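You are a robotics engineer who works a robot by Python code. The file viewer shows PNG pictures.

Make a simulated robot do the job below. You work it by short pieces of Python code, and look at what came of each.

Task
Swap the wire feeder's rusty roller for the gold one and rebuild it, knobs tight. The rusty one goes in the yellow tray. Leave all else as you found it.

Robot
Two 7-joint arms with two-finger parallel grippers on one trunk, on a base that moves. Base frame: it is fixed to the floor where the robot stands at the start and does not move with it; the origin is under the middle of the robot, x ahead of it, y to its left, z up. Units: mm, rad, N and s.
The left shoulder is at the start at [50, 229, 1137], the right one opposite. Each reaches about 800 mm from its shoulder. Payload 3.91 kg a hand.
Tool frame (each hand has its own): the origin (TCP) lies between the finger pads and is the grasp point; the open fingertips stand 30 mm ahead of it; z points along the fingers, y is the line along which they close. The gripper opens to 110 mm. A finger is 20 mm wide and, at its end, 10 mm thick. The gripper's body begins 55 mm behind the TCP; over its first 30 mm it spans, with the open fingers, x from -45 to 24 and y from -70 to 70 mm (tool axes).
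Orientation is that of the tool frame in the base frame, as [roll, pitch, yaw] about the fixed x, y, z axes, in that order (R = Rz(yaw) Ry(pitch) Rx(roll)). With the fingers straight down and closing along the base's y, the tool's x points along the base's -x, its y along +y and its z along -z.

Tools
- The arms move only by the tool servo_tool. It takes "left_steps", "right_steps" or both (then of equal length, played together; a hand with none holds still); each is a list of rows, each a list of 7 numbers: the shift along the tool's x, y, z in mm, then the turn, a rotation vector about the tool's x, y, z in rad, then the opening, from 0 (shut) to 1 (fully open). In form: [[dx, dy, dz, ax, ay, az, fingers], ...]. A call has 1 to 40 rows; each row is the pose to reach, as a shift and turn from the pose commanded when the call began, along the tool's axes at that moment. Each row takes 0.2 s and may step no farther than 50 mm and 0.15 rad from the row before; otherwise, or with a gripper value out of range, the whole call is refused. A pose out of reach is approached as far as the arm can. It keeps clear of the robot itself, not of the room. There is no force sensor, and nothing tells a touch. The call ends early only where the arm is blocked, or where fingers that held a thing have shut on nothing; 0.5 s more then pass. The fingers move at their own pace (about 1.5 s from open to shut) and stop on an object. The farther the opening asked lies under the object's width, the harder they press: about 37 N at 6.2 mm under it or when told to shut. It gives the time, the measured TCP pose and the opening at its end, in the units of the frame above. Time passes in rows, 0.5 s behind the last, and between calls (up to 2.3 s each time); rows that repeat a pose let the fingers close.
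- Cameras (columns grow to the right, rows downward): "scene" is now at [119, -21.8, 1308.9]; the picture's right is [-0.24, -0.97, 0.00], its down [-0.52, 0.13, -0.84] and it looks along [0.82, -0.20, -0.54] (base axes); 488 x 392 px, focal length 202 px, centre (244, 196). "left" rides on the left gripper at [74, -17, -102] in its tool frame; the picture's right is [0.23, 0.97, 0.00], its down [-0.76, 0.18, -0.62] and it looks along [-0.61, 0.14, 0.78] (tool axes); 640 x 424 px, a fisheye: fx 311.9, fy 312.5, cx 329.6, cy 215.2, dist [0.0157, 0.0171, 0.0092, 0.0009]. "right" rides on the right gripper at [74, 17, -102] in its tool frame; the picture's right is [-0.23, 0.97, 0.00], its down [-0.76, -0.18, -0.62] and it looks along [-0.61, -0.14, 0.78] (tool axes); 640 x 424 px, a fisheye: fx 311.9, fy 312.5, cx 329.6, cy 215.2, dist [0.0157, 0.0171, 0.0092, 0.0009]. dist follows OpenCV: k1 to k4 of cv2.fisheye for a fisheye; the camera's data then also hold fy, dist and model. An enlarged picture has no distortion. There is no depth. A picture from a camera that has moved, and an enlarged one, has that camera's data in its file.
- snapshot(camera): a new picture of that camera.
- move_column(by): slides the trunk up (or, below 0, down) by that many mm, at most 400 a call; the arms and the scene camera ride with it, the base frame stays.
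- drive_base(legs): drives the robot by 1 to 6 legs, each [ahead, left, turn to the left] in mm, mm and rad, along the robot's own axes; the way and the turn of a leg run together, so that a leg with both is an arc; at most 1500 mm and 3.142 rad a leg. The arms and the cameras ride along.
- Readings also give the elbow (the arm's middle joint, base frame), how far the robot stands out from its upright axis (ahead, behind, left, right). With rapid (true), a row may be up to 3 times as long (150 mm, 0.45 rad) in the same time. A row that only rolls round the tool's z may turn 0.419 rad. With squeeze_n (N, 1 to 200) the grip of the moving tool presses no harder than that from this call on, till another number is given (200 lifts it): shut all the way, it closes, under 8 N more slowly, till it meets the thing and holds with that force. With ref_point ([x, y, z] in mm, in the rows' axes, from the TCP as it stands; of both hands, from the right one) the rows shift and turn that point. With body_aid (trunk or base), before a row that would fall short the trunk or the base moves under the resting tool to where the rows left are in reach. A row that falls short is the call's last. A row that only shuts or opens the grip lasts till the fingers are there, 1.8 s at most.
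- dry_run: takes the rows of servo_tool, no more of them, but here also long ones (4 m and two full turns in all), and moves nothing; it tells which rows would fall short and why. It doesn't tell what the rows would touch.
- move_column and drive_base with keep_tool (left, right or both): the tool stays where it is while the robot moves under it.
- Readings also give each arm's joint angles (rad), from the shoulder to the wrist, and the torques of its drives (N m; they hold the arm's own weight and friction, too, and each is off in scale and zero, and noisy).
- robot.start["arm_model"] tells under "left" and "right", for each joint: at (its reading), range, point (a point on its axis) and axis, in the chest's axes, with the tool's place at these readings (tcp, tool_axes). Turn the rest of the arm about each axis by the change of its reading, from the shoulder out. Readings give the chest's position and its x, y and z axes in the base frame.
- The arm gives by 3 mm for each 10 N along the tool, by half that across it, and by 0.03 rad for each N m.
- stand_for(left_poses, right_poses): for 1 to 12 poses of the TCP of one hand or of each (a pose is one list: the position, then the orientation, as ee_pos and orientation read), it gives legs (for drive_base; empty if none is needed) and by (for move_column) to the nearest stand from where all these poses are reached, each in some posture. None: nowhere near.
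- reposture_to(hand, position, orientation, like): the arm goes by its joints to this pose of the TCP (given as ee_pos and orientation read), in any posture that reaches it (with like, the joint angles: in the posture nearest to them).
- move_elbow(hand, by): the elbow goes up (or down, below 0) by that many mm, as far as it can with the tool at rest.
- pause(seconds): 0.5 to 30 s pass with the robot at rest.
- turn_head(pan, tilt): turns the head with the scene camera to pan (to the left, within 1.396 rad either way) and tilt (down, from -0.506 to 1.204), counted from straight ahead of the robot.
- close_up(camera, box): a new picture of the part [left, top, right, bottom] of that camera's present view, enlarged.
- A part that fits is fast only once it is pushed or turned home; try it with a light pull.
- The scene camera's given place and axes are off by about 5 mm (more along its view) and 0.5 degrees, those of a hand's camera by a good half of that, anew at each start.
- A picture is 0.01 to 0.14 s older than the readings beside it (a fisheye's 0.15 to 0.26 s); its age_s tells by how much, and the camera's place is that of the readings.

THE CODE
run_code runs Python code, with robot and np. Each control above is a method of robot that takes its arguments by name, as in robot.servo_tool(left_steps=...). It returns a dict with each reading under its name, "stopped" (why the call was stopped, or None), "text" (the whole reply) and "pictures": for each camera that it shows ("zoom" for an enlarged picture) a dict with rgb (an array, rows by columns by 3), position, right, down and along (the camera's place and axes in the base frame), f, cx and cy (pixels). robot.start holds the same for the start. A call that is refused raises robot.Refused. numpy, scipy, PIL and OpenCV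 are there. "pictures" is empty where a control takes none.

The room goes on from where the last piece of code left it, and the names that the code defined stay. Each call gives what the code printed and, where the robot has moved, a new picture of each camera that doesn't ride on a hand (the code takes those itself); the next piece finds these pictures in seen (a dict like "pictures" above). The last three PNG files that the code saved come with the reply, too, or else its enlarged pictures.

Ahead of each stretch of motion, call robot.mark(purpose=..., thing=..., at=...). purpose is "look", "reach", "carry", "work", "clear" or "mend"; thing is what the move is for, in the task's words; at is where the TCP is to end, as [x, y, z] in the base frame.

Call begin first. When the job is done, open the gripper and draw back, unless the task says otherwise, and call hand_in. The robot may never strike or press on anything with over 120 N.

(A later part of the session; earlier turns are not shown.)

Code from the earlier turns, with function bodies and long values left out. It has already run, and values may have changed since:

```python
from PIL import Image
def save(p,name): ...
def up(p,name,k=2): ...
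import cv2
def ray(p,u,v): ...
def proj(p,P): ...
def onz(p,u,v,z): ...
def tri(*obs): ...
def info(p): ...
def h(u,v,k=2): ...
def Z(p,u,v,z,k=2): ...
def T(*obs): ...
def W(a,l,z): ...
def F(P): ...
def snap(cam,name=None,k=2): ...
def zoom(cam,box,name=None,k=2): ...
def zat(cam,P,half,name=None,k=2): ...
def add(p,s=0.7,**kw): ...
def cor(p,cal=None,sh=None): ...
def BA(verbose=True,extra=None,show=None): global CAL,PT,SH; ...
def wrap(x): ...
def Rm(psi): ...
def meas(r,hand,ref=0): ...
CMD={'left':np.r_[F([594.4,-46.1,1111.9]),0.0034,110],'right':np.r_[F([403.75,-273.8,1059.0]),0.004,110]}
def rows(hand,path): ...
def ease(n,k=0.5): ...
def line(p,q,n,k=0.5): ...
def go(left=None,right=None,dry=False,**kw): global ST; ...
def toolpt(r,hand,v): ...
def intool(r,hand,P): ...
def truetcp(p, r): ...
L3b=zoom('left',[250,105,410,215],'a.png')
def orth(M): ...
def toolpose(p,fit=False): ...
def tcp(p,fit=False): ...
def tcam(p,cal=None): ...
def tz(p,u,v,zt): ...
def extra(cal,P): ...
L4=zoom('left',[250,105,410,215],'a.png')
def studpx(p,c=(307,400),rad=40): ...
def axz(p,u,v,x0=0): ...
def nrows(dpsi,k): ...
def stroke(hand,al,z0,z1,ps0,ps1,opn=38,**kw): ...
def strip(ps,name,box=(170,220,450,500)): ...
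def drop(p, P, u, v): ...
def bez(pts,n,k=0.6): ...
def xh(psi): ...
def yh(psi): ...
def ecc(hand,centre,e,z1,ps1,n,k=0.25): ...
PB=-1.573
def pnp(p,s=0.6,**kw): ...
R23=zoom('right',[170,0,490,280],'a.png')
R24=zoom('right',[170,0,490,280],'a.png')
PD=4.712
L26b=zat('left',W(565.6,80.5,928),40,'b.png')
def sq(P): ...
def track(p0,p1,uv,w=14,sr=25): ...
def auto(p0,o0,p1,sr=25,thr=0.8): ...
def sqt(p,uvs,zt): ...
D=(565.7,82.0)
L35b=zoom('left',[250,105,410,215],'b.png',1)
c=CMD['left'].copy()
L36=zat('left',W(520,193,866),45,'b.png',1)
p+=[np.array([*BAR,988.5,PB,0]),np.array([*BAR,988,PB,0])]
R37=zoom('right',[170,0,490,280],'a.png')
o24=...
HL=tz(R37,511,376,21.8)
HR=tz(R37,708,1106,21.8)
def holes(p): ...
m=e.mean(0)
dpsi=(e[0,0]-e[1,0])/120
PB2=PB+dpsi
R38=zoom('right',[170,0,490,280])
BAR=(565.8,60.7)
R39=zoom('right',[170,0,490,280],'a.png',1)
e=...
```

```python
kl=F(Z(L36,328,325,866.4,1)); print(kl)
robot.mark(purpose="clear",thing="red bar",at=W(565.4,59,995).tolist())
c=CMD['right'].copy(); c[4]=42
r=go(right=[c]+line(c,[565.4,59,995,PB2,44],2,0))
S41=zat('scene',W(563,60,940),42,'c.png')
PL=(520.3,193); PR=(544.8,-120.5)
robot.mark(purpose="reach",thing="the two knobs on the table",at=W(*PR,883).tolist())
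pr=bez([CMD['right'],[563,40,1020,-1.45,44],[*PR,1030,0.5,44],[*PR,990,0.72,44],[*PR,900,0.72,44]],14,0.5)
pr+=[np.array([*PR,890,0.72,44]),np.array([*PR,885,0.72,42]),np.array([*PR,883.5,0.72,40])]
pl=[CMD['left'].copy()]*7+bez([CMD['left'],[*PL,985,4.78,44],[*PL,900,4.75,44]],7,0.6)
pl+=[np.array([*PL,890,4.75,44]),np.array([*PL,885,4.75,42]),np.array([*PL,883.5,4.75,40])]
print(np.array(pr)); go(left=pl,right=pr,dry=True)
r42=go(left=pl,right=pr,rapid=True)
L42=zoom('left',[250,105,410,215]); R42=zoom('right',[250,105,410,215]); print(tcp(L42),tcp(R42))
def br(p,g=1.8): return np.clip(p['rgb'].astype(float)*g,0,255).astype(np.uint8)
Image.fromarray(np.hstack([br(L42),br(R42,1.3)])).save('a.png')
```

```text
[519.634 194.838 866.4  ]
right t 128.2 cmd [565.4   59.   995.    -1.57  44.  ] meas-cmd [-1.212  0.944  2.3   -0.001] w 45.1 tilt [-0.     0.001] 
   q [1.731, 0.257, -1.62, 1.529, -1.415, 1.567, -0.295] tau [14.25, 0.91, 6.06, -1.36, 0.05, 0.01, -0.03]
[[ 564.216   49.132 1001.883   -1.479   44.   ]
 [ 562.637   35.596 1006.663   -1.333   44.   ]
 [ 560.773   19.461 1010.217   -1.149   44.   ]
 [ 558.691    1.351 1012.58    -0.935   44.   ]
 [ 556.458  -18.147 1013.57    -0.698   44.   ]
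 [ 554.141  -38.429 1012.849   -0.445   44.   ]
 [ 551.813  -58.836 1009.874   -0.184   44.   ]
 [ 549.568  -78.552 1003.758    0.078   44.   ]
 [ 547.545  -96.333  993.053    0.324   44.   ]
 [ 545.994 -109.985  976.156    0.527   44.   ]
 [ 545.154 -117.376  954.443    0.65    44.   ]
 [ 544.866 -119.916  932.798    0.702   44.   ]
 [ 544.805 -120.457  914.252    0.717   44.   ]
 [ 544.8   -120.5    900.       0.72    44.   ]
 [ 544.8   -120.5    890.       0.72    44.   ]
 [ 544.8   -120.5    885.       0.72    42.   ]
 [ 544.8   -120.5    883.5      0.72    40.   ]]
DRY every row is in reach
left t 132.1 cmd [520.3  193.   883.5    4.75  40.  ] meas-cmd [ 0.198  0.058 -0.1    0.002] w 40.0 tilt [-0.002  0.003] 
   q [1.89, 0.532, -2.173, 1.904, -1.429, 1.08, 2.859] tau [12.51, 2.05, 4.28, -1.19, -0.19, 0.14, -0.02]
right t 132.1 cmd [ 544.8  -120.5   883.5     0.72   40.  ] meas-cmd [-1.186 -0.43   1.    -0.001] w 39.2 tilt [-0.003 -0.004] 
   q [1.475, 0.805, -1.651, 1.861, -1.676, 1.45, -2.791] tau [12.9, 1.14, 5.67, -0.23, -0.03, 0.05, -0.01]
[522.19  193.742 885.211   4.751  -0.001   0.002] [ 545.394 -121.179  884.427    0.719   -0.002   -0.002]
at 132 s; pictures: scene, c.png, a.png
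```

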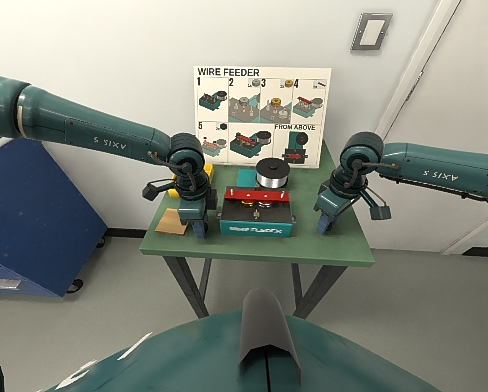

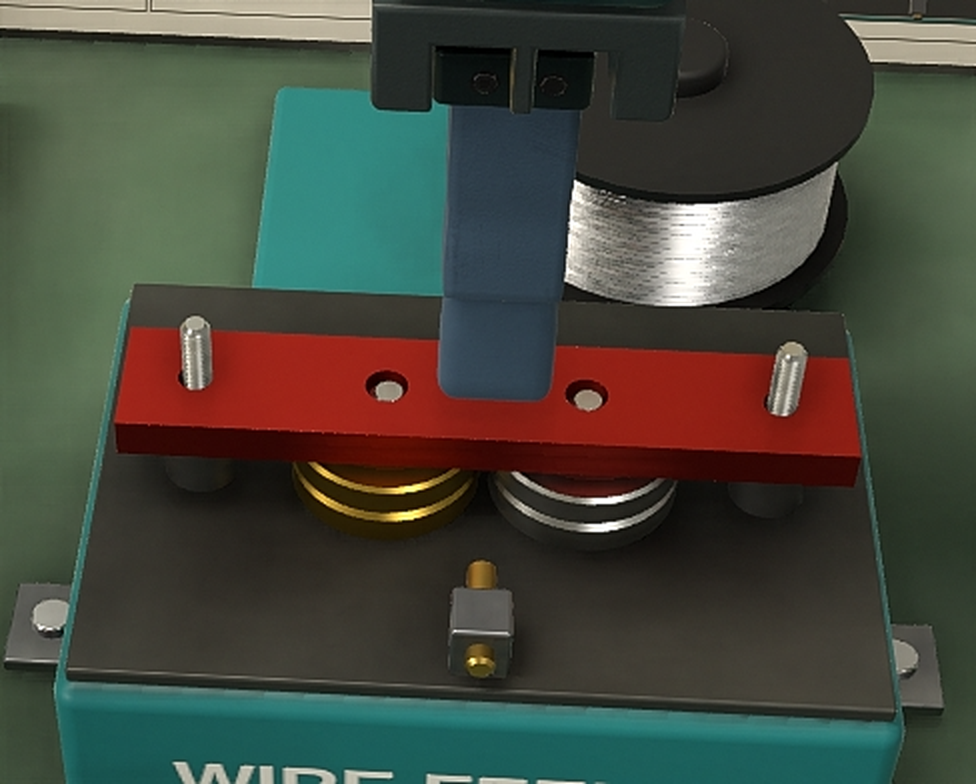

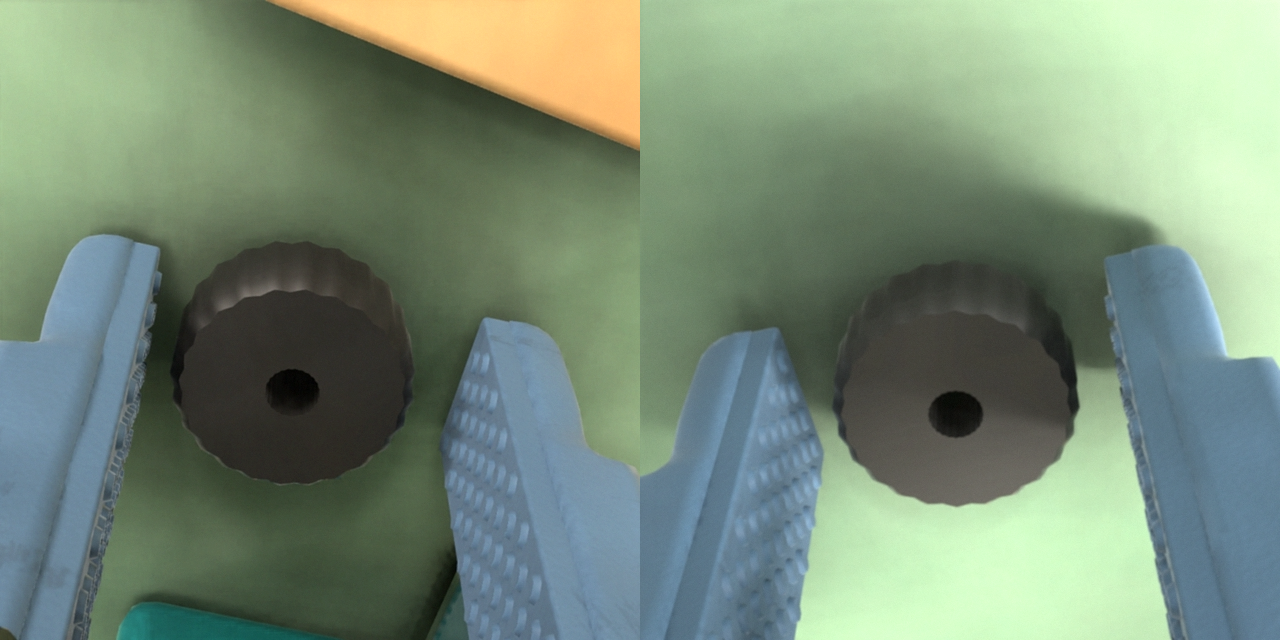

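```python
def tz1(p,u,v,zt): return onz(tcam(p),u,v,zt)
cl=tz1(L42,292,392,18.6); cr=tz1(R42,315.5,414,17.8); print(cl,cr)
PL=tuple(np.array(PL)+cl[0]*xh(4.75)+cl[1]*yh(4.75))
r43=go(left=[np.array([*PL,883.2,4.75,36]),np.array([*PL,883.2,4.75,0])],right=[np.array([*PR,883.2,0.72,36]),np.array([*PR,883.2,0.72,0])])
L43=zoom('left',[250,105,410,215]); R43=zoom('right',[250,105,410,215])
KL=(565.4,120.2)
robot.mark(purpose="carry",thing="left knob, onto its stud",at=W(*KL,974).tolist())
p=bez([CMD['left'],[*PL,1000,4.75,0],[550,145,1025,4.9,0],[*KL,1015,4.9,0],[*KL,994,4.9,0]],9,0.7)
p+=[np.array([*KL,990,4.9,0]),np.array([*KL,989,4.9,0])]
print(np.array(p))
r44=go(left=p)
L44=zoom('left',[170,0,490,280],'a.png'); print(tcp(L44))
L44b=zoom('left',[250,105,410,215])
Image.fromarray(np.hstack([br(L44b),br(R43,1.3)])).save('b.png')
```

```text
[ 0.107 -1.946 18.6  ] [-0.129 -0.051 17.8  ]
left t 132.8 cmd [518.351 193.033 883.2     4.75    0.   ] meas-cmd [-0.441  0.864 -1.1    0.002] w 27.6 tilt [-0.002  0.001] 
   q [1.89, 0.532, -2.176, 1.911, -1.435, 1.079, 2.868] tau [11.63, 1.52, 3.63, -1.29, -0.16, 0.19, -0.07]
right t 132.8 cmd [ 544.8  -120.5   883.2     0.72    0.  ] meas-cmd [-0.498 -1.573  1.7   -0.001] w 27.1 tilt [-0.004 -0.004] 
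   q [1.475, 0.803, -1.651, 1.857, -1.676, 1.452, -2.793] tau [12.62, 0.66, 6.07, -0.08, 0.0, 0.07, -0.03]
[[ 518.454  192.877  893.886    4.75     0.   ]
 [ 519.144  191.828  912.044    4.754    0.   ]
 [ 521.176  188.735  935.304    4.763    0.   ]
 [ 525.439  182.228  960.873    4.781    0.   ]
 [ 532.72   171.071  985.161    4.81     0.   ]
 [ 543.122  155.045 1003.5      4.847    0.   ]
 [ 555.009  136.579 1010.718    4.882    0.   ]
 [ 563.686  122.934 1003.982    4.899    0.   ]
 [ 565.4    120.2    994.       4.9      0.   ]
 [ 565.4    120.2    990.       4.9      0.   ]
 [ 565.4    120.2    989.       4.9      0.   ]]
left t 135.2 cmd [565.4 120.2 989.    4.9   0. ] meas-cmd [-0.39   0.488 -0.6   -0.005] w 27.6 tilt [-0.002  0.002] 
   q [2.012, 0.319, -2.016, 1.621, -1.148, 1.281, 2.896] tau [13.2, 2.9, 4.07, -2.25, -0.24, 0.04, -0.06]
[565.779 120.121 989.422   4.894  -0.002   0.002]
at 135 s; pictures: scene, a.png, b.png
```

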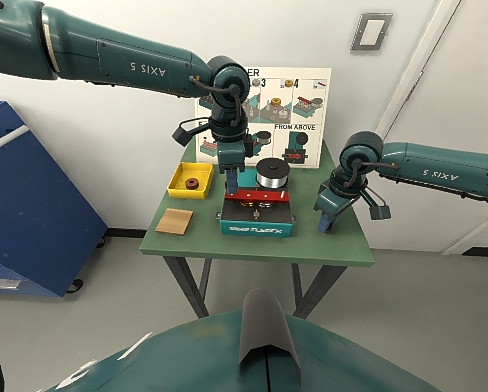

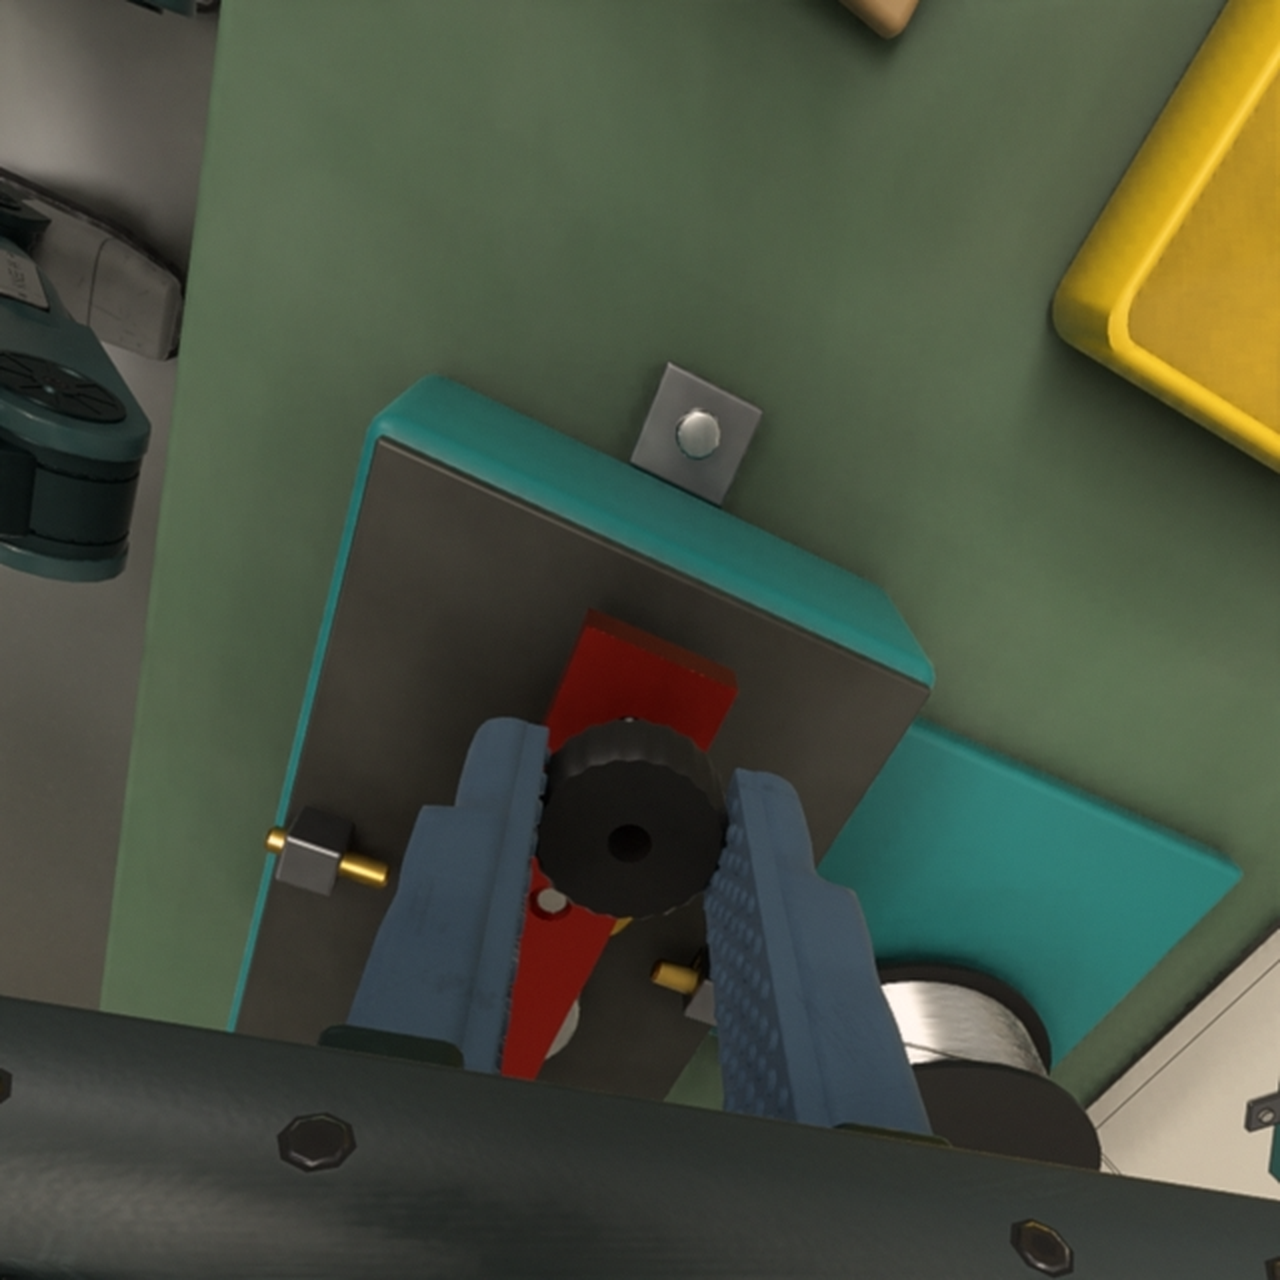

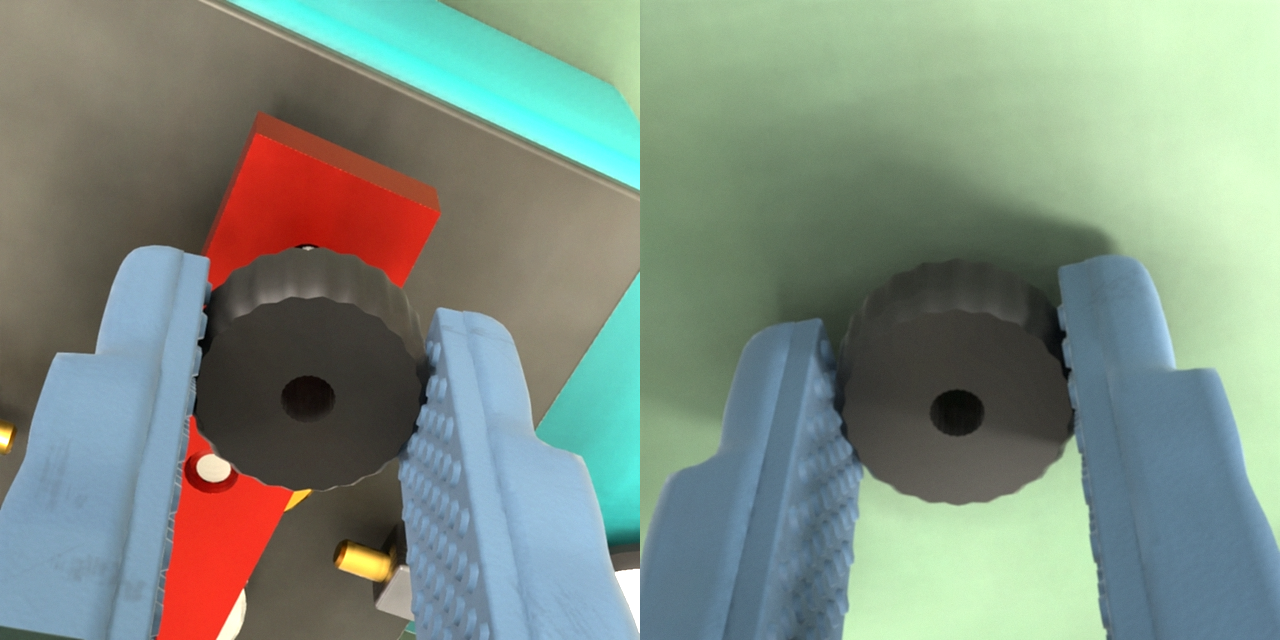

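```python
o44=dict(pFL=(379,439),pBL=(931,689),boltL=(698,434),kF=(669,363),kB=(762,410),pinD=(551,901),gFL=(287,837),gBL=(342,855))
t44=pnp(L44,**o44)
KTL=tz1(L44b,307.7,398.5,17.5); print(KTL)
def koff(p,KT,n):
    P,R=toolpose(p,True); e=F(P+R@(KT+[0,0,15])-PT[n]); print('knob bottom - stud top',e); return e
e=koff(L44,KTL,'studL')
KL=(KL[0]-e[0],KL[1]-e[1]); print(KL)
if np.hypot(*e[:2])<2:
    p=[np.array([*KL,987.5,4.9,0])]; p+=line(p[0],[*KL,980.5,4.9,0],3,0.3)
    r45=go(left=p)
    L45=zoom('left',[170,0,490,280],'a.png',1); t45=auto(L44,o44,L45); e=koff(L45,KTL,'studL')
    if e[2]<-2.5:
        r46=go(left=line(CMD['left'],[*KL,971.5,4.9,0],4,0.6))
        L46=zoom('left',[170,0,490,280],'a.png',1); t46=auto(L44,o44,L46,sr=40); e=koff(L46,KTL,'studL')
L46b=zoom('left',[250,105,410,215]); Image.fromarray(br(L46b)).save('b.png')
```

```text
pnp [566.201 119.084 989.759   4.893  -0.002   0.001] res 1.5
[ 0.295 -0.009 17.5  ]
knob bottom - stud top [ 0.3   -0.309  4.815]
(np.float64(565.1004239890325), np.float64(120.50893259021069))
left t 136.2 cmd [565.1   120.509 980.5     4.9     0.   ] meas-cmd [ 0.039  0.747  2.8   -0.005] w 27.6 tilt [-0.001 -0.   ] 
   q [2.004, 0.321, -2.019, 1.623, -1.157, 1.272, 2.896] tau [9.85, 1.08, 2.07, -1.82, -0.28, -0.22, -0.01]
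['pFL', 'pBL', 'boltL', 'kF', 'kB', 'gFL', 'gBL']
pnp [566.304 121.118 985.073   4.892  -0.     -0.   ] res 1.1
knob bottom - stud top [0.449 1.69  0.129]
at 136 s; pictures: scene, a.png, b.png
```

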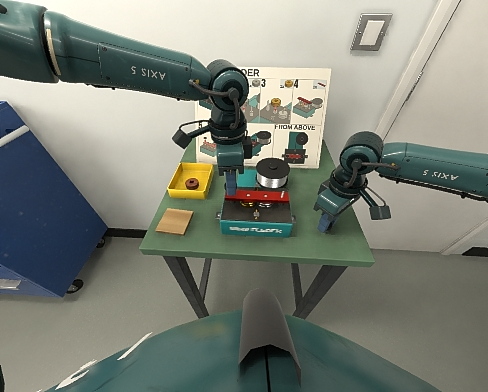

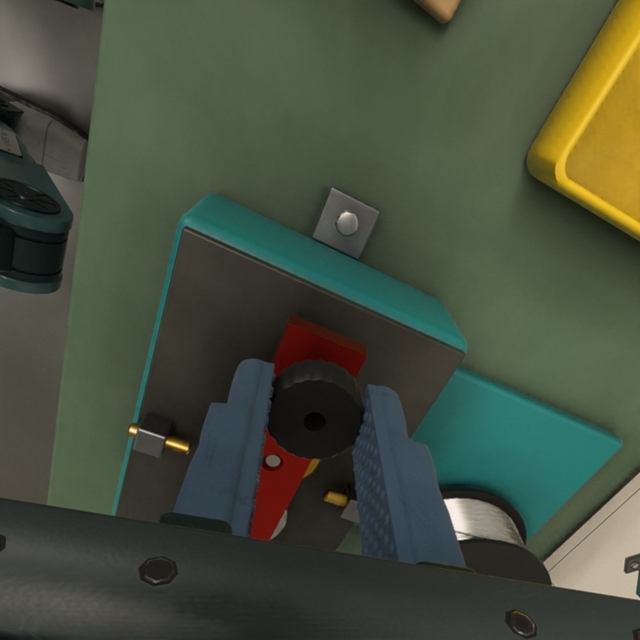

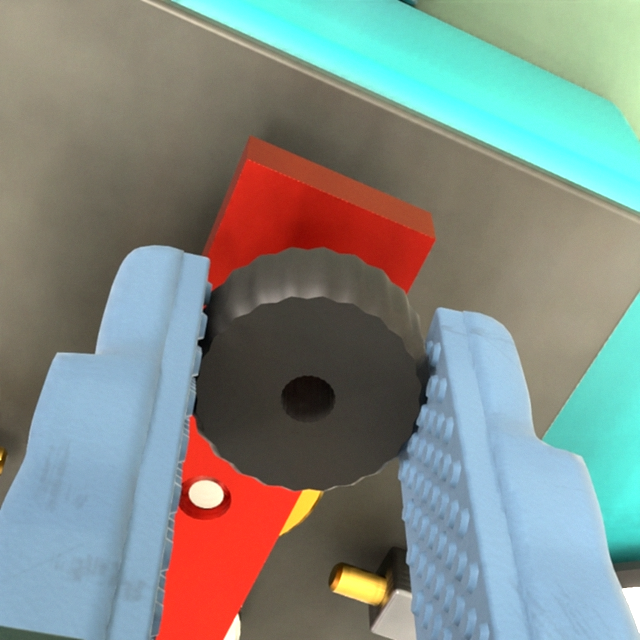

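```python
robot.mark(purpose="mend",thing="left knob, centred on its stud",at=W(*KL,980).tolist())
KL0=KL; KL=(KL[0]-0.4,KL[1]-1.65)
p=[np.array([*KL0,984.5,4.9,0]),np.array([*KL,985,4.9,0]),np.array([*KL,983.5,4.9,0]),np.array([*KL,981,4.9,0])]
r46=go(left=p)
L46=zoom('left',[170,0,490,280]); t46=auto(L44,o44,L46); e=koff(L46,KTL,'studL')
if e[2]<-1.5:
    robot.mark(purpose="carry",thing="left knob, down its stud",at=W(*KL,974).tolist())
    r47=go(left=line(CMD['left'],[*KL,971.5,4.9,0],4,0.6))
    L47=zoom('left',[170,0,490,280]); t47=auto(L44,o44,L47,sr=40); e=koff(L47,KTL,'studL')
L47b=zoom('left',[250,105,410,215]); Image.fromarray(br(L47b)).save('b.png')
```

```text
left t 137.3 cmd [564.7   118.859 981.      4.9     0.   ] meas-cmd [ 0.515 -0.418 -0.9   -0.005] w 27.6 tilt [-0.002  0.002] 
   q [1.998, 0.314, -2.023, 1.625, -1.161, 1.265, 2.902] tau [12.99, 2.08, 3.9, -2.66, -0.18, 0.15, -0.01]
['pFL', 'pBL', 'boltL', 'kF', 'kB', 'gFL', 'gBL']
pnp [565.656 118.723 982.124   4.892  -0.001   0.001] res 1.4
knob bottom - stud top [-0.233 -0.675 -2.82 ]
left t 138.3 cmd [564.7   118.859 971.5     4.9     0.   ] meas-cmd [-0.367  0.031  1.3   -0.005] w 27.6 tilt [-0.001  0.002] 
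   q [1.986, 0.312, -2.03, 1.627, -1.173, 1.251, 2.906] tau [10.32, 1.46, 3.25, -2.59, -0.14, 0.16, -0.08]
['pFL', 'pBL', 'boltL', 'kF', 'kB', 'gFL', 'gBL']
pnp [566.012 118.969 974.141   4.892  -0.001   0.001] res 1.6
knob bottom - stud top [  0.124  -0.42  -10.803]
at 138 s; pictures: scene, b.png
```

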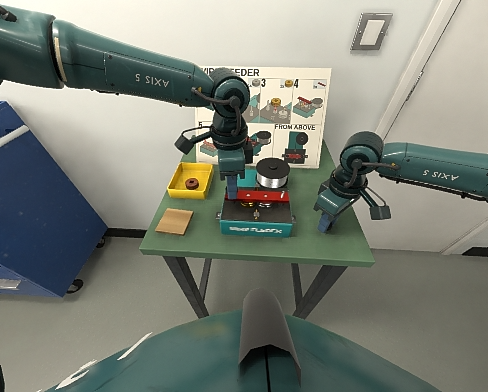

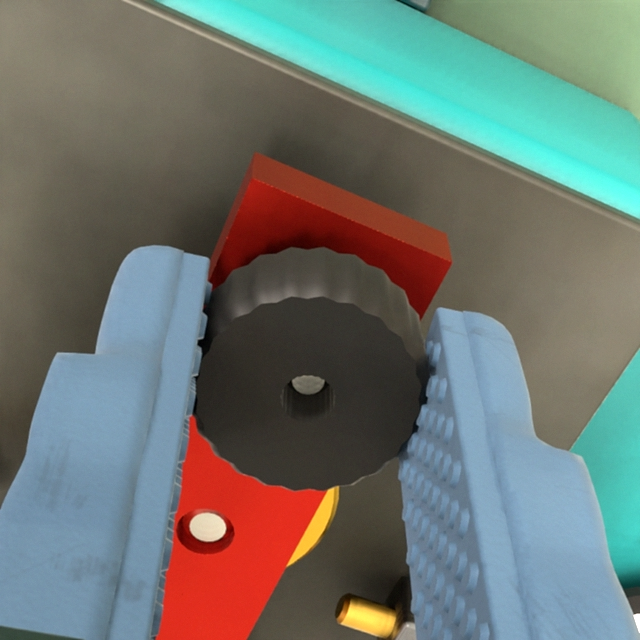

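```python
robot.mark(purpose="work",thing="left knob: screw tight",at=W(*KL,970).tolist())
def knobc(p,c):
    # centre of the knob's top from its outline on the far side and the stud's lower edge
    g=p['rgb'].astype(float); 
    s=studpx(p,(c[0],c[1]-8),30)
    col=g[:,int(round(s[0]))-4:int(round(s[0]))+5].min(2).mean(1)
    y0=int(s[1]); thr=(col[y0]+col[y0+30])/2; y=y0
    while col[y+1]>thr: y+=1
    return s[0],y+(col[y]-thr)/(col[y]-col[y+1])
print(knobc(L3b,(307,403)),knobc(L4,(307,403)),knobc(L47b,(307,398)))
KL=(565.0,119.4)
r=go(left=line(CMD['left'],[*KL,971.3,-0.75,0],16,0.25))
L48=zoom('left',[250,105,410,215]); print(tcp(L48),knobc(L48,(307,398)))
Image.fromarray(np.hstack([br(L47b),br(L48)])).save('b.png')
```

```text
(np.float64(306.2909836065574), np.float64(415.9465065502183)) (np.float64(306.3503448275862), np.float64(411.8901098901099)) (np.float64(307.56880733944956), np.float64(393.33012820512823))
left t 142.0 cmd [565.   119.4  971.3   -0.75   0.  ] meas-cmd [0.507 0.082 0.9   0.006] w 27.6 tilt [ 0.002 -0.001] 
   q [1.705, 0.391, -1.66, 1.63, -1.449, 1.524, -2.66] tau [11.2, 0.89, 3.64, -0.58, 0.06, 0.18, -0.08]
[567.385 118.34  972.642  -0.745   0.     -0.003] (np.float64(307.67572156196945), np.float64(397.6368876080692))
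at 142 s; pictures: scene, b.png
```

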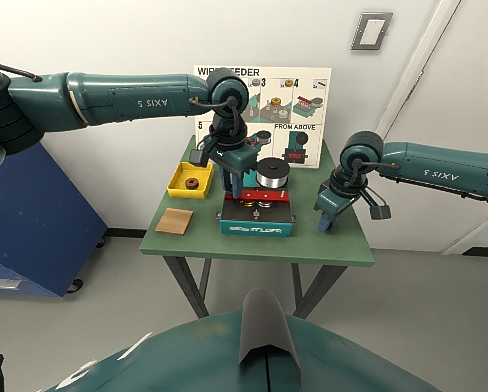

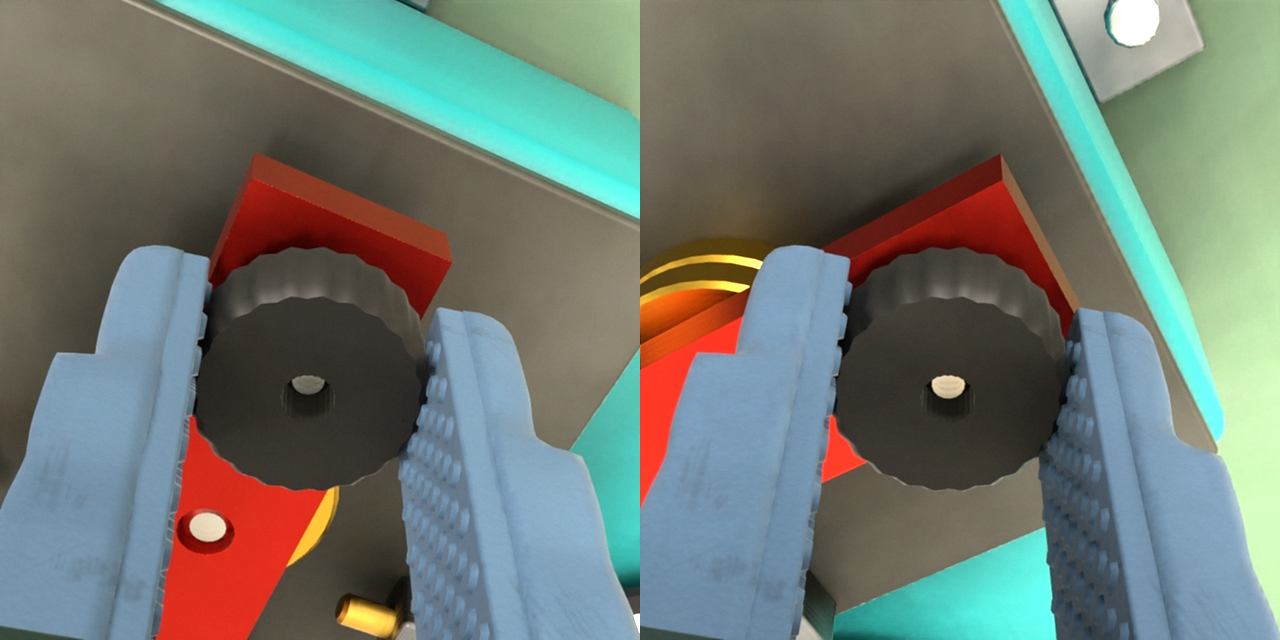

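```python
KL=(565.3,119.7); rem=3.1; ps=[]
for i in range(3):
    z0=969.8+rem
    r=stroke('left',KL,z0,z0-1.3,4.88,-0.80); rem-=5.68/(2*np.pi)
    p=zoom('left',[250,105,410,215]); ps.append(p); print('rem',rem,tcp(p),knobc(p,(307,402)))
    if r['stopped'] or abs(r['left_joint torques'][6])>0.3: break
L51=ps[-1]
strip(ps,'a.png'); Image.fromarray(br(L51)).resize((1280,1280),Image.LANCZOS).save('b.png')
```

```text
left t 149.6 cmd [565.3 119.7 971.6  -0.8   0. ] meas-cmd [-0.102  0.733  0.1   -0.003] w 27.5 tilt [-0.001  0.   ] 
   q [1.702, 0.391, -1.665, 1.63, -1.452, 1.518, -2.716] tau [13.09, 1.51, 5.07, -1.09, -0.04, 0.23, 0.02]
rem 2.1959999232380345 [567.23  119.027 971.806  -0.803  -0.     -0.   ] (np.float64(307.49568965517244), np.float64(403.74468085106383))
left t 157.5 cmd [565.3   119.7   970.696  -0.8     0.   ] meas-cmd [ 0.212  0.415 -0.396 -0.006] w 27.2 tilt [-0.001  0.003] 
   q [1.696, 0.389, -1.662, 1.627, -1.457, 1.525, -2.721] tau [13.24, 2.65, 4.45, -1.78, -0.85, 0.05, -0.03]
rem 1.291999846476069 [566.108 119.89  971.254  -0.805  -0.003   0.003] (np.float64(306.81632653061223), np.float64(411.17703862660943))
left t 165.1 cmd [565.3   119.7   969.792  -0.8     0.   ] meas-cmd [-0.609  0.673 -0.492 -0.002] w 26.8 tilt [-0.003 -0.003] 
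   q [1.689, 0.394, -1.653, 1.632, -1.459, 1.527, -2.716] tau [13.61, 1.76, 5.03, -0.78, -0.42, -0.02, 0.0]
rem 0.38799976971410344 [566.191 120.114 969.615  -0.8    -0.004  -0.004] (np.float64(305.6993197278912), np.float64(417.93464052287584))
at 165 s; pictures: scene, a.png, b.png
```

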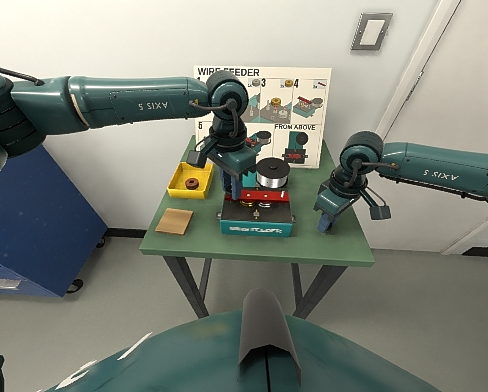

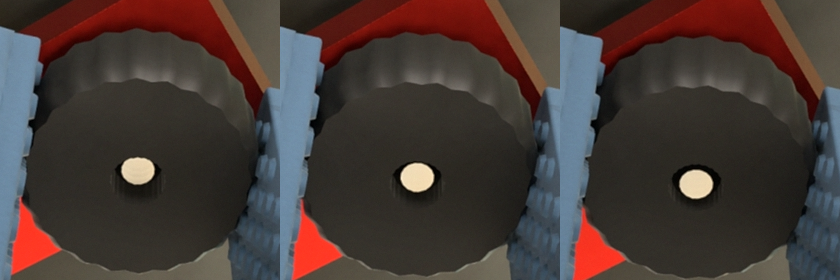

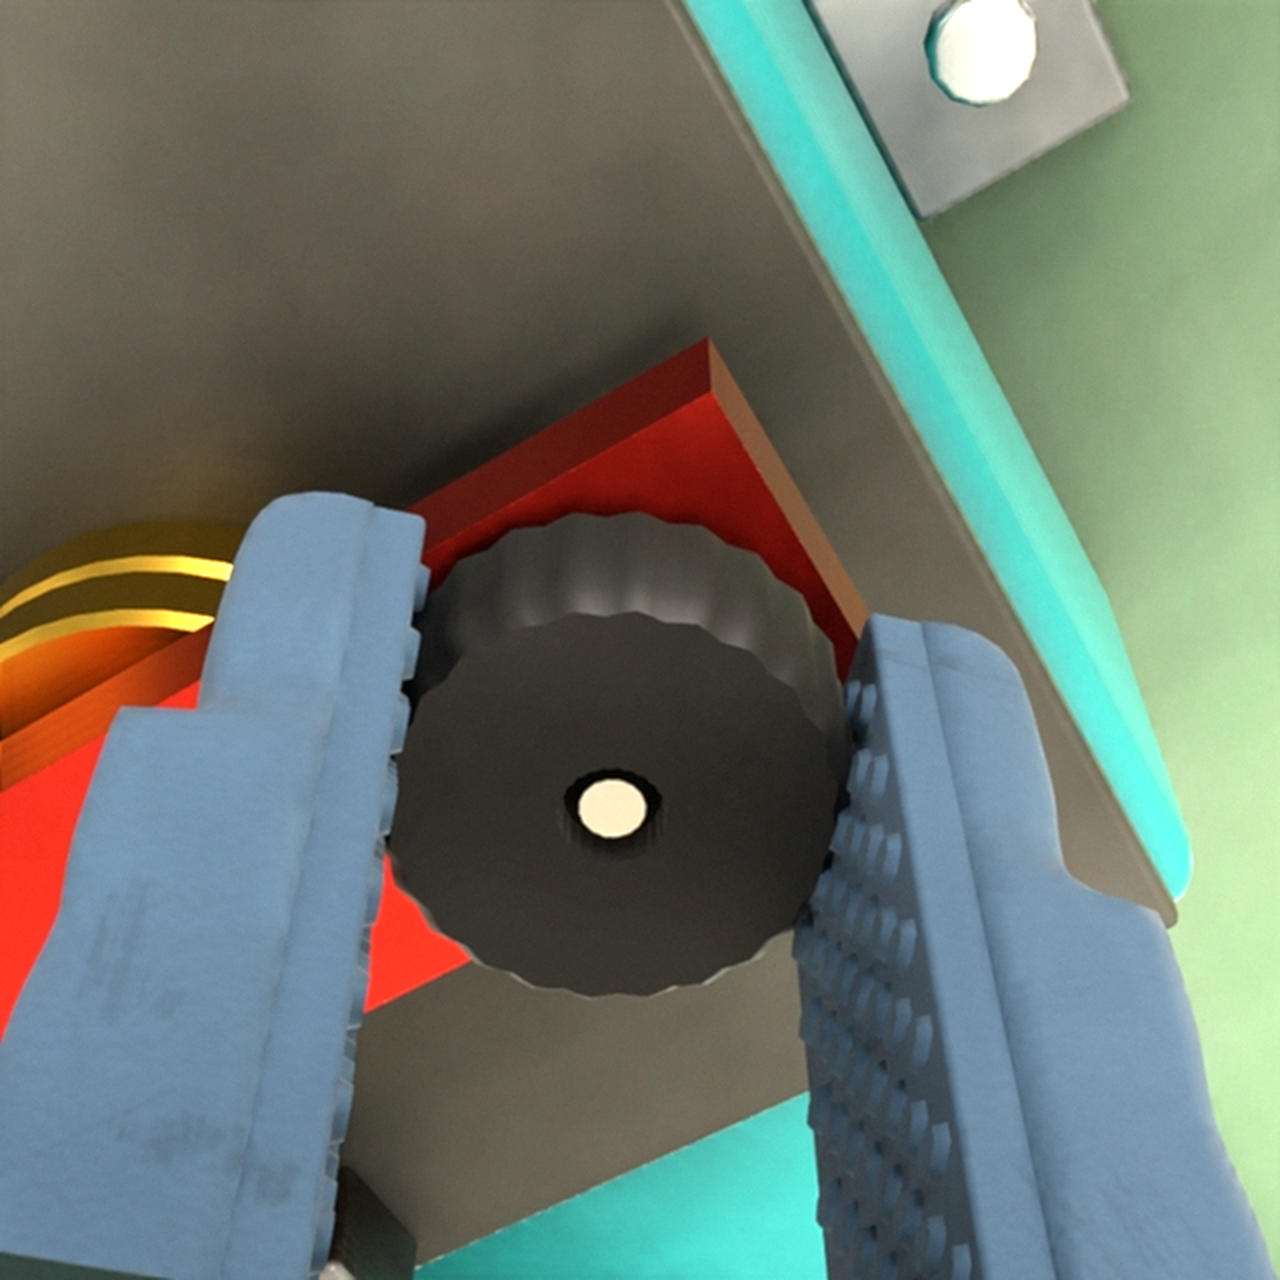

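```python
def flute(p,c,zt=17.5):
    # phase of the knob's 24 flutes in the hand, from the far outline of its top
    q=tcam(p); C=onz(q,*c,zt); g=p['rgb'].astype(np.float32)
    ang=np.deg2rad(np.arange(135,226,0.5)); rr=np.arange(12.5,16.5,0.04); out=[]
    for a in ang:
        uv=proj(q,C+rr[:,None]*[np.cos(a),np.sin(a),0]).astype(np.float32)
        v=cv2.remap(g,uv[None,:,0],uv[None,:,1],cv2.INTER_LINEAR)[0]
        d=np.abs(v-v[:10].mean(0)).sum(1); out.append(rr[np.argmax(d>max(15,0.3*d.max()))])
    out=np.array(out); A=np.stack([np.ones_like(ang),np.cos(ang),np.sin(ang),np.cos(24*ang),np.sin(24*ang)],1)
    x=np.linalg.lstsq(A,out,rcond=None)[0]
    return round(float(np.arctan2(x[4],x[3])/24),3),round(float(np.hypot(x[3],x[4])),3)
print(flute(L3b,(306.5,403)),flute(L4,(306.5,403)),flute(L47b,(307.7,398.5)),flute(L48,(307.7,398.5)),flute(L51,(306,406)))
r=stroke('left',KL,970.2,970.0,3.2,2.4)
ps=[zoom('left',[250,105,410,215])]; f0=flute(ps[0],(306.5,404)); print(f0,knobc(ps[0],(307,404)))
for i in range(7):
    if abs(r['left_joint torques'][6])>0.25 or r['stopped']: break
    r=go(left=line(CMD['left'],CMD['left']-[0,0,0.05,0.45,0],2,0))
    p=zoom('left',[250,105,410,215]); ps.append(p); f=flute(p,(306.5,404)); print(f,knobc(p,(307,404)))
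    if abs(wrap((f[0]-f0[0])*24))/24>0.03: break
strip(ps[-4:],'a.png')
```

```text
(0.021, 0.178) (0.025, 0.171) (-0.096, 0.192) (-0.095, 0.179) (-0.117, 0.17)
left t 169.8 cmd [565.3 119.7 970.    2.4   0. ] meas-cmd [-0.516  0.388 -0.3   -0.001] w 27.2 tilt [-0.001  0.   ] 
   q [1.806, 0.375, -1.803, 1.63, -1.358, 1.419, 0.466] tau [13.15, 1.99, 5.05, -2.08, -0.21, 0.11, -0.04]
(-0.038, 0.171) (np.float64(307.77405857740587), np.float64(409.1694078947368))
left t 170.5 cmd [565.3  119.7  969.95   1.95   0.  ] meas-cmd [-0.452  0.514 -0.35  -0.   ] w 27.2 tilt [-0.002  0.001] 
   q [1.78, 0.379, -1.77, 1.63, -1.382, 1.443, 0.024] tau [13.18, 1.48, 5.49, -1.83, -0.3, 0.03, -0.1]
(-0.04, 0.163) (np.float64(307.4729136163982), np.float64(409.40980392156865))
left t 171.3 cmd [565.3 119.7 969.9   1.5   0. ] meas-cmd [-0.231  0.481 -0.4   -0.   ] w 27.2 tilt [-0.     0.004] 
   q [1.756, 0.382, -1.738, 1.63, -1.405, 1.466, -0.421] tau [12.86, 0.76, 5.85, -1.68, -0.2, -0.3, -0.08]
(-0.036, 0.189) (np.float64(307.4384724186704), np.float64(409.8873626373626))
left t 172.1 cmd [565.3  119.7  969.85   1.05   0.  ] meas-cmd [-0.105  0.417 -0.45   0.002] w 27.2 tilt [0.002 0.001] 
   q [1.747, 0.384, -1.726, 1.63, -1.415, 1.475, -0.869] tau [13.49, 0.42, 5.43, -1.01, -0.15, -0.34, -0.13]
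(-0.04, 0.185) (np.float64(307.82002706359947), np.float64(410.3838495575221))
left t 172.9 cmd [565.3 119.7 969.8   0.6   0. ] meas-cmd [ 0.021  0.353 -0.4    0.005] w 27.2 tilt [0.    0.001] 
   q [1.726, 0.387, -1.7, 1.632, -1.433, 1.492, -1.312] tau [12.92, 1.85, 5.89, -0.82, -0.09, -0.09, -0.21]
(-0.041, 0.194) (np.float64(307.88651535380507), np.float64(410.6503267973856))
left t 173.7 cmd [565.3  119.7  969.75   0.15   0.  ] meas-cmd [ 0.457 -0.662  0.45   0.016] w 27.4 tilt [0.002 0.002] 
   q [1.719, 0.389, -1.689, 1.632, -1.44, 1.499, -1.749] tau [13.22, 1.52, 5.12, -0.99, -0.2, 0.1, -0.53]
(-0.05, 0.192) (np.float64(307.7383177570093), np.float64(410.45081967213116))
at 174 s; pictures: scene, a.png
```

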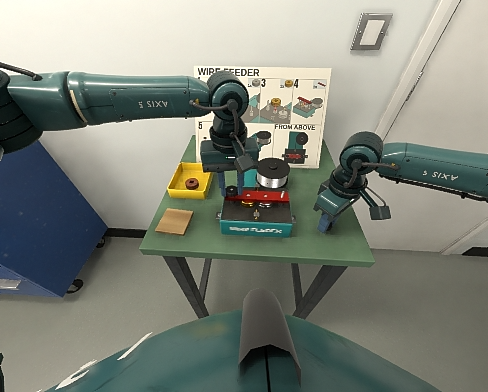

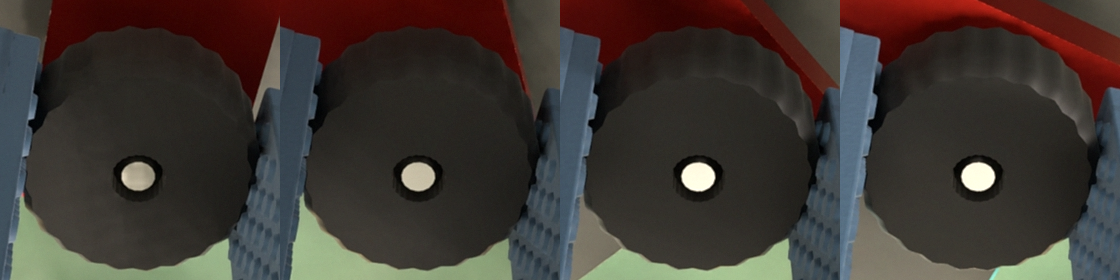

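```python
r=go(left=[CMD['left']-[0,0,0,0.12,0]])
p=zoom('left',[250,105,410,215]); ps.append(p); f=flute(p,(306.5,404)); print(f,knobc(p,(307,404)))
strip(ps[-3:],'a.png')
```

```text
left t 174.2 cmd [565.3  119.7  969.75   0.03   0.  ] meas-cmd [ 0.488 -0.757  0.45   0.01 ] w 27.8 tilt [ 0.001 -0.001] 
   q [1.714, 0.389, -1.682, 1.632, -1.445, 1.504, -1.874] tau [13.24, 1.95, 5.11, -1.23, -0.29, 0.18, -0.38]
(0.079, 0.189) (np.float64(307.76892430278883), np.float64(410.2936210131332))
at 174 s; pictures: scene, a.png
```

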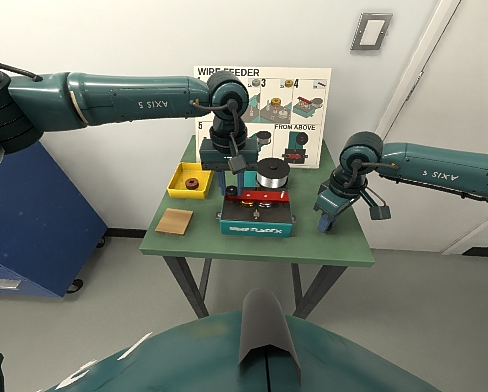

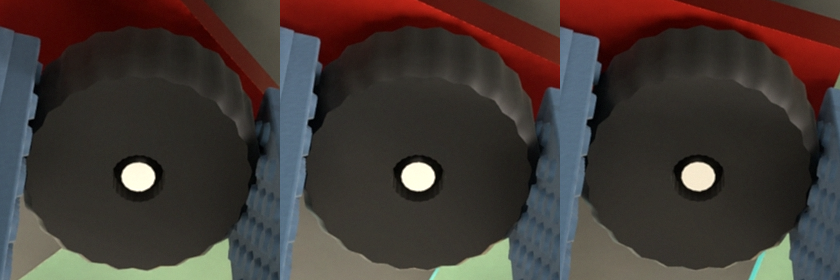

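```python
robot.mark(purpose="clear",thing="left knob",at=W(520,250,1040).tolist())
c=CMD['left'].copy(); c[4]=44
r=go(left=[c]+bez([c,[*KL,1030,c[3],46],[550,160,1040,c[3],70],[520,250,1040,c[3],110]],7,0.5))
KR=(565.9,-0.8)
robot.mark(purpose="carry",thing="right knob, onto its stud",at=W(*KR,974).tolist())
p=bez([CMD['right'],[*PR,1000,0.72,0],[560,-35,1025,0.88,0],[*KR,1020,0.88,0],[*KR,994,0.88,0]],10,0.7)
p+=[np.array([*KR,z,0.88,0]) for z in (989.5,987.5,987)]
r60=go(right=p)
R60=zoom('right',[170,0,490,280],'a.png'); print(tcp(R60))
R60b=zoom('right',[250,105,410,215],'b.png',1)
```

```text
left t 176.5 cmd [ 520.    250.   1040.      0.03  110.  ] meas-cmd [-0.407  1.03   0.4    0.   ] w 109.5 tilt [ 0.006 -0.002] 
   q [1.847, 0.829, -1.602, 1.937, -1.339, 1.658, -1.998] tau [11.22, 0.56, 4.35, -2.21, -0.13, 0.16, -0.06]
right t 179.4 cmd [565.9   -0.8  987.     0.88   0.  ] meas-cmd [-1.117 -1.115  1.1   -0.   ] w 27.0 tilt [0.002 0.002] 
   q [1.649, 0.44, -1.543, 1.656, -1.496, 1.621, -2.796] tau [14.67, 0.73, 6.22, -0.83, -0.04, -0.02, -0.01]
[565.335  -0.112 987.219   0.88    0.002   0.002]
at 179 s; pictures: scene, a.png, b.png
```

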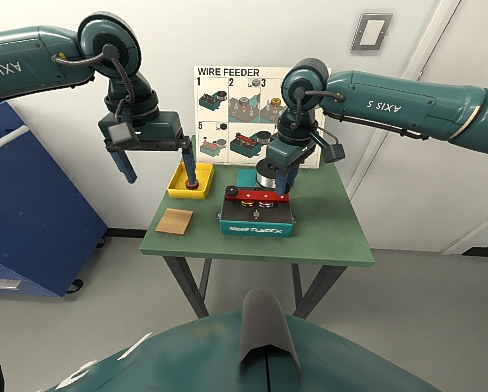

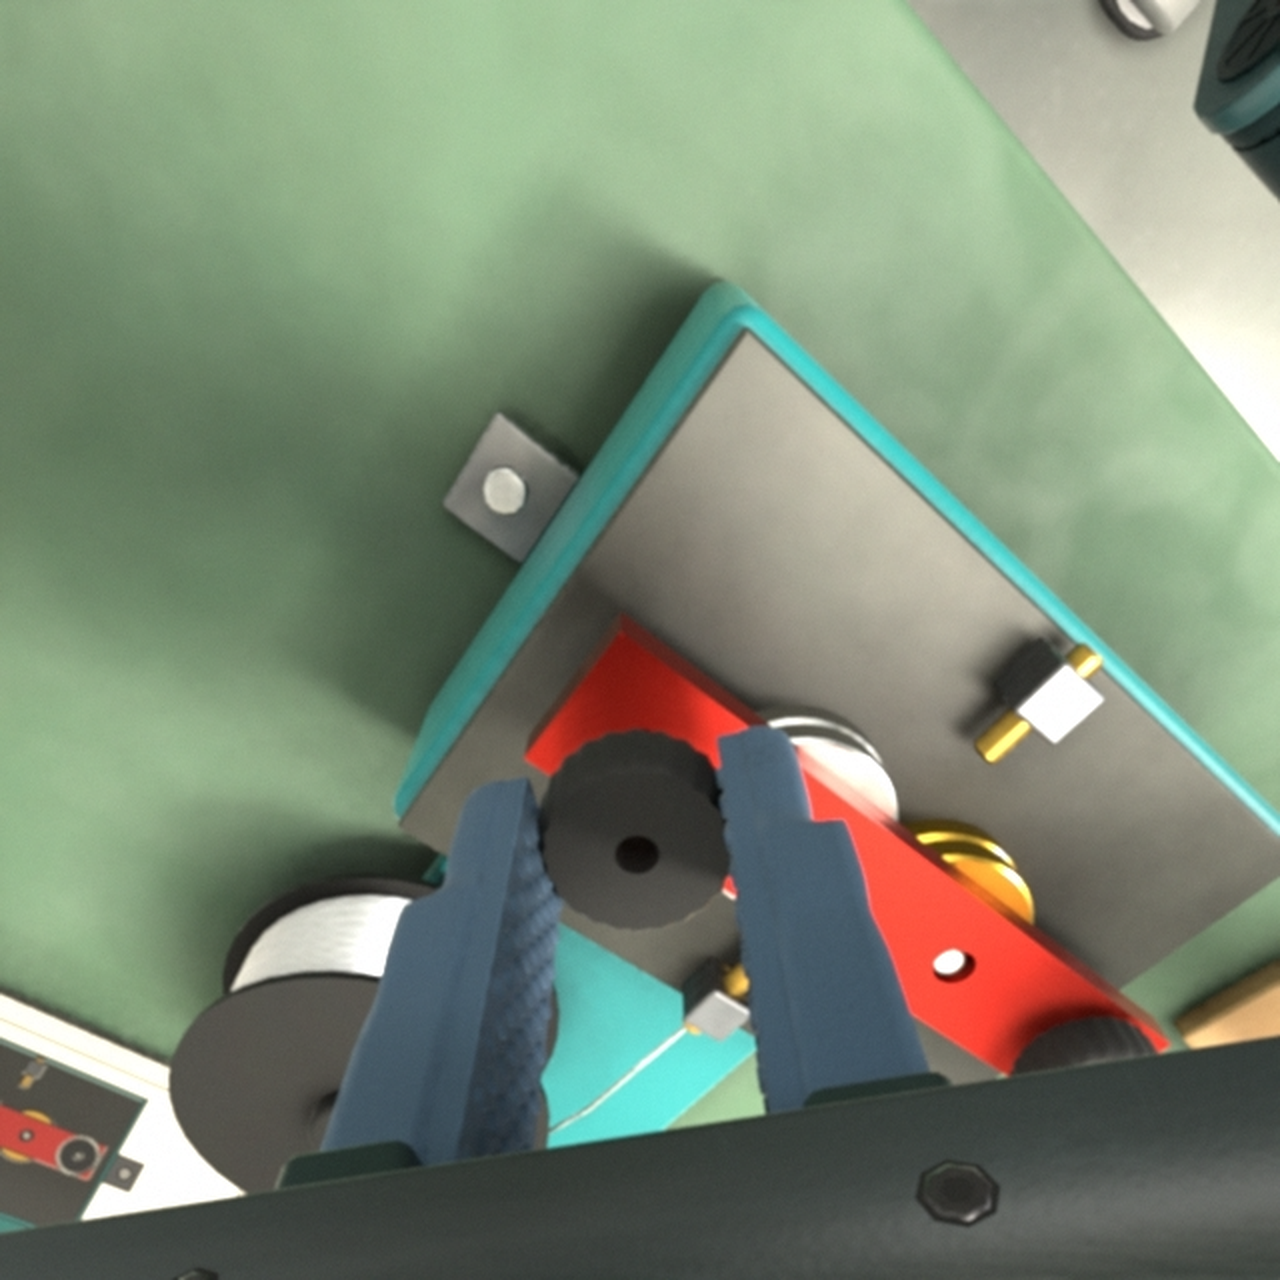

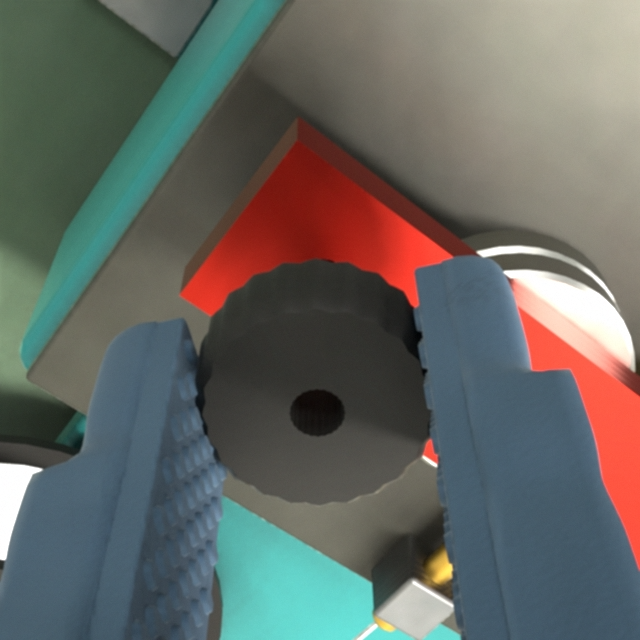

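```python
o60=dict(pFR=(748,331),pBR=(398,824),boltR=(504,490),pinD=(949,963),gFR=(1064,665),gFL=(1104,699),gBL=(1054,744),gBR=(1015,709))
t60=pnp(R60,**o60)
KTR=tz1(R60b,317.5,412.5,17.6); print(KTR)
e=koff(R60,KTR,'studR')
```

```text
pnp [565.97    0.017 988.948   0.88    0.003   0.002] res 1.4
[ 0.145  0.259 17.6  ]
knob bottom - stud top [0.121 0.389 3.961]
at 179 s; pictures: none, as the robot has not moved
```

```python
KR=(KR[0]-0.1,KR[1]-0.3)
r=go(right=line(CMD['right'],[*KR,984.2,0.88,0],2,0.5))
R61=zoom('right',[170,0,490,280]); auto(R60,o60,R61); e=koff(R61,KTR,'studR')
KR=(KR[0]-e[0],KR[1]-e[1])
r=go(right=[np.array([*KR,z,0.88,0]) for z in (983.8,982,980)])
R62=zoom('right',[170,0,490,280]); auto(R60,o60,R62); e=koff(R62,KTR,'studR')
if e[2]<-1.5:
    r=go(right=line(CMD['right'],[*KR,971.3,0.88,0],4,0.6))
    R63=zoom('right',[170,0,490,280]); auto(R60,o60,R63,sr=40); e=koff(R63,KTR,'studR')
R63b=zoom('right',[250,105,410,215],'b.png',1)
```

```text
right t 180.1 cmd [565.8   -1.1  984.2    0.88   0.  ] meas-cmd [-1.738  0.107  0.7   -0.   ] w 27.0 tilt [0.002 0.002] 
   q [1.644, 0.442, -1.546, 1.663, -1.501, 1.616, -2.793] tau [14.19, 1.49, 6.1, -0.55, -0.08, -0.03, 0.01]
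['pFR', 'pBR', 'boltR', 'pinD', 'gFR', 'gFL', 'gBL', 'gBR']
pnp [565.288  -0.296 985.778   0.879   0.004   0.003] res 1.4
knob bottom - stud top [-0.513  0.09   0.79 ]
right t 181.0 cmd [566.313  -1.19  980.      0.88    0.   ] meas-cmd [-2.03   0.164  1.5   -0.   ] w 27.0 tilt [0.002 0.002] 
   q [1.639, 0.442, -1.55, 1.66, -1.506, 1.613, -2.796] tau [14.3, 0.91, 6.15, -1.21, -0.16, -0.13, -0.12]
['pFR', 'pBR', 'boltR', 'pinD', 'gFR', 'gFL', 'gBL', 'gBR']
pnp [565.977  -0.436 984.004   0.881   0.003   0.003] res 1.3
knob bottom - stud top [ 0.121 -0.049 -0.983]
at 181 s; pictures: scene, b.png
```

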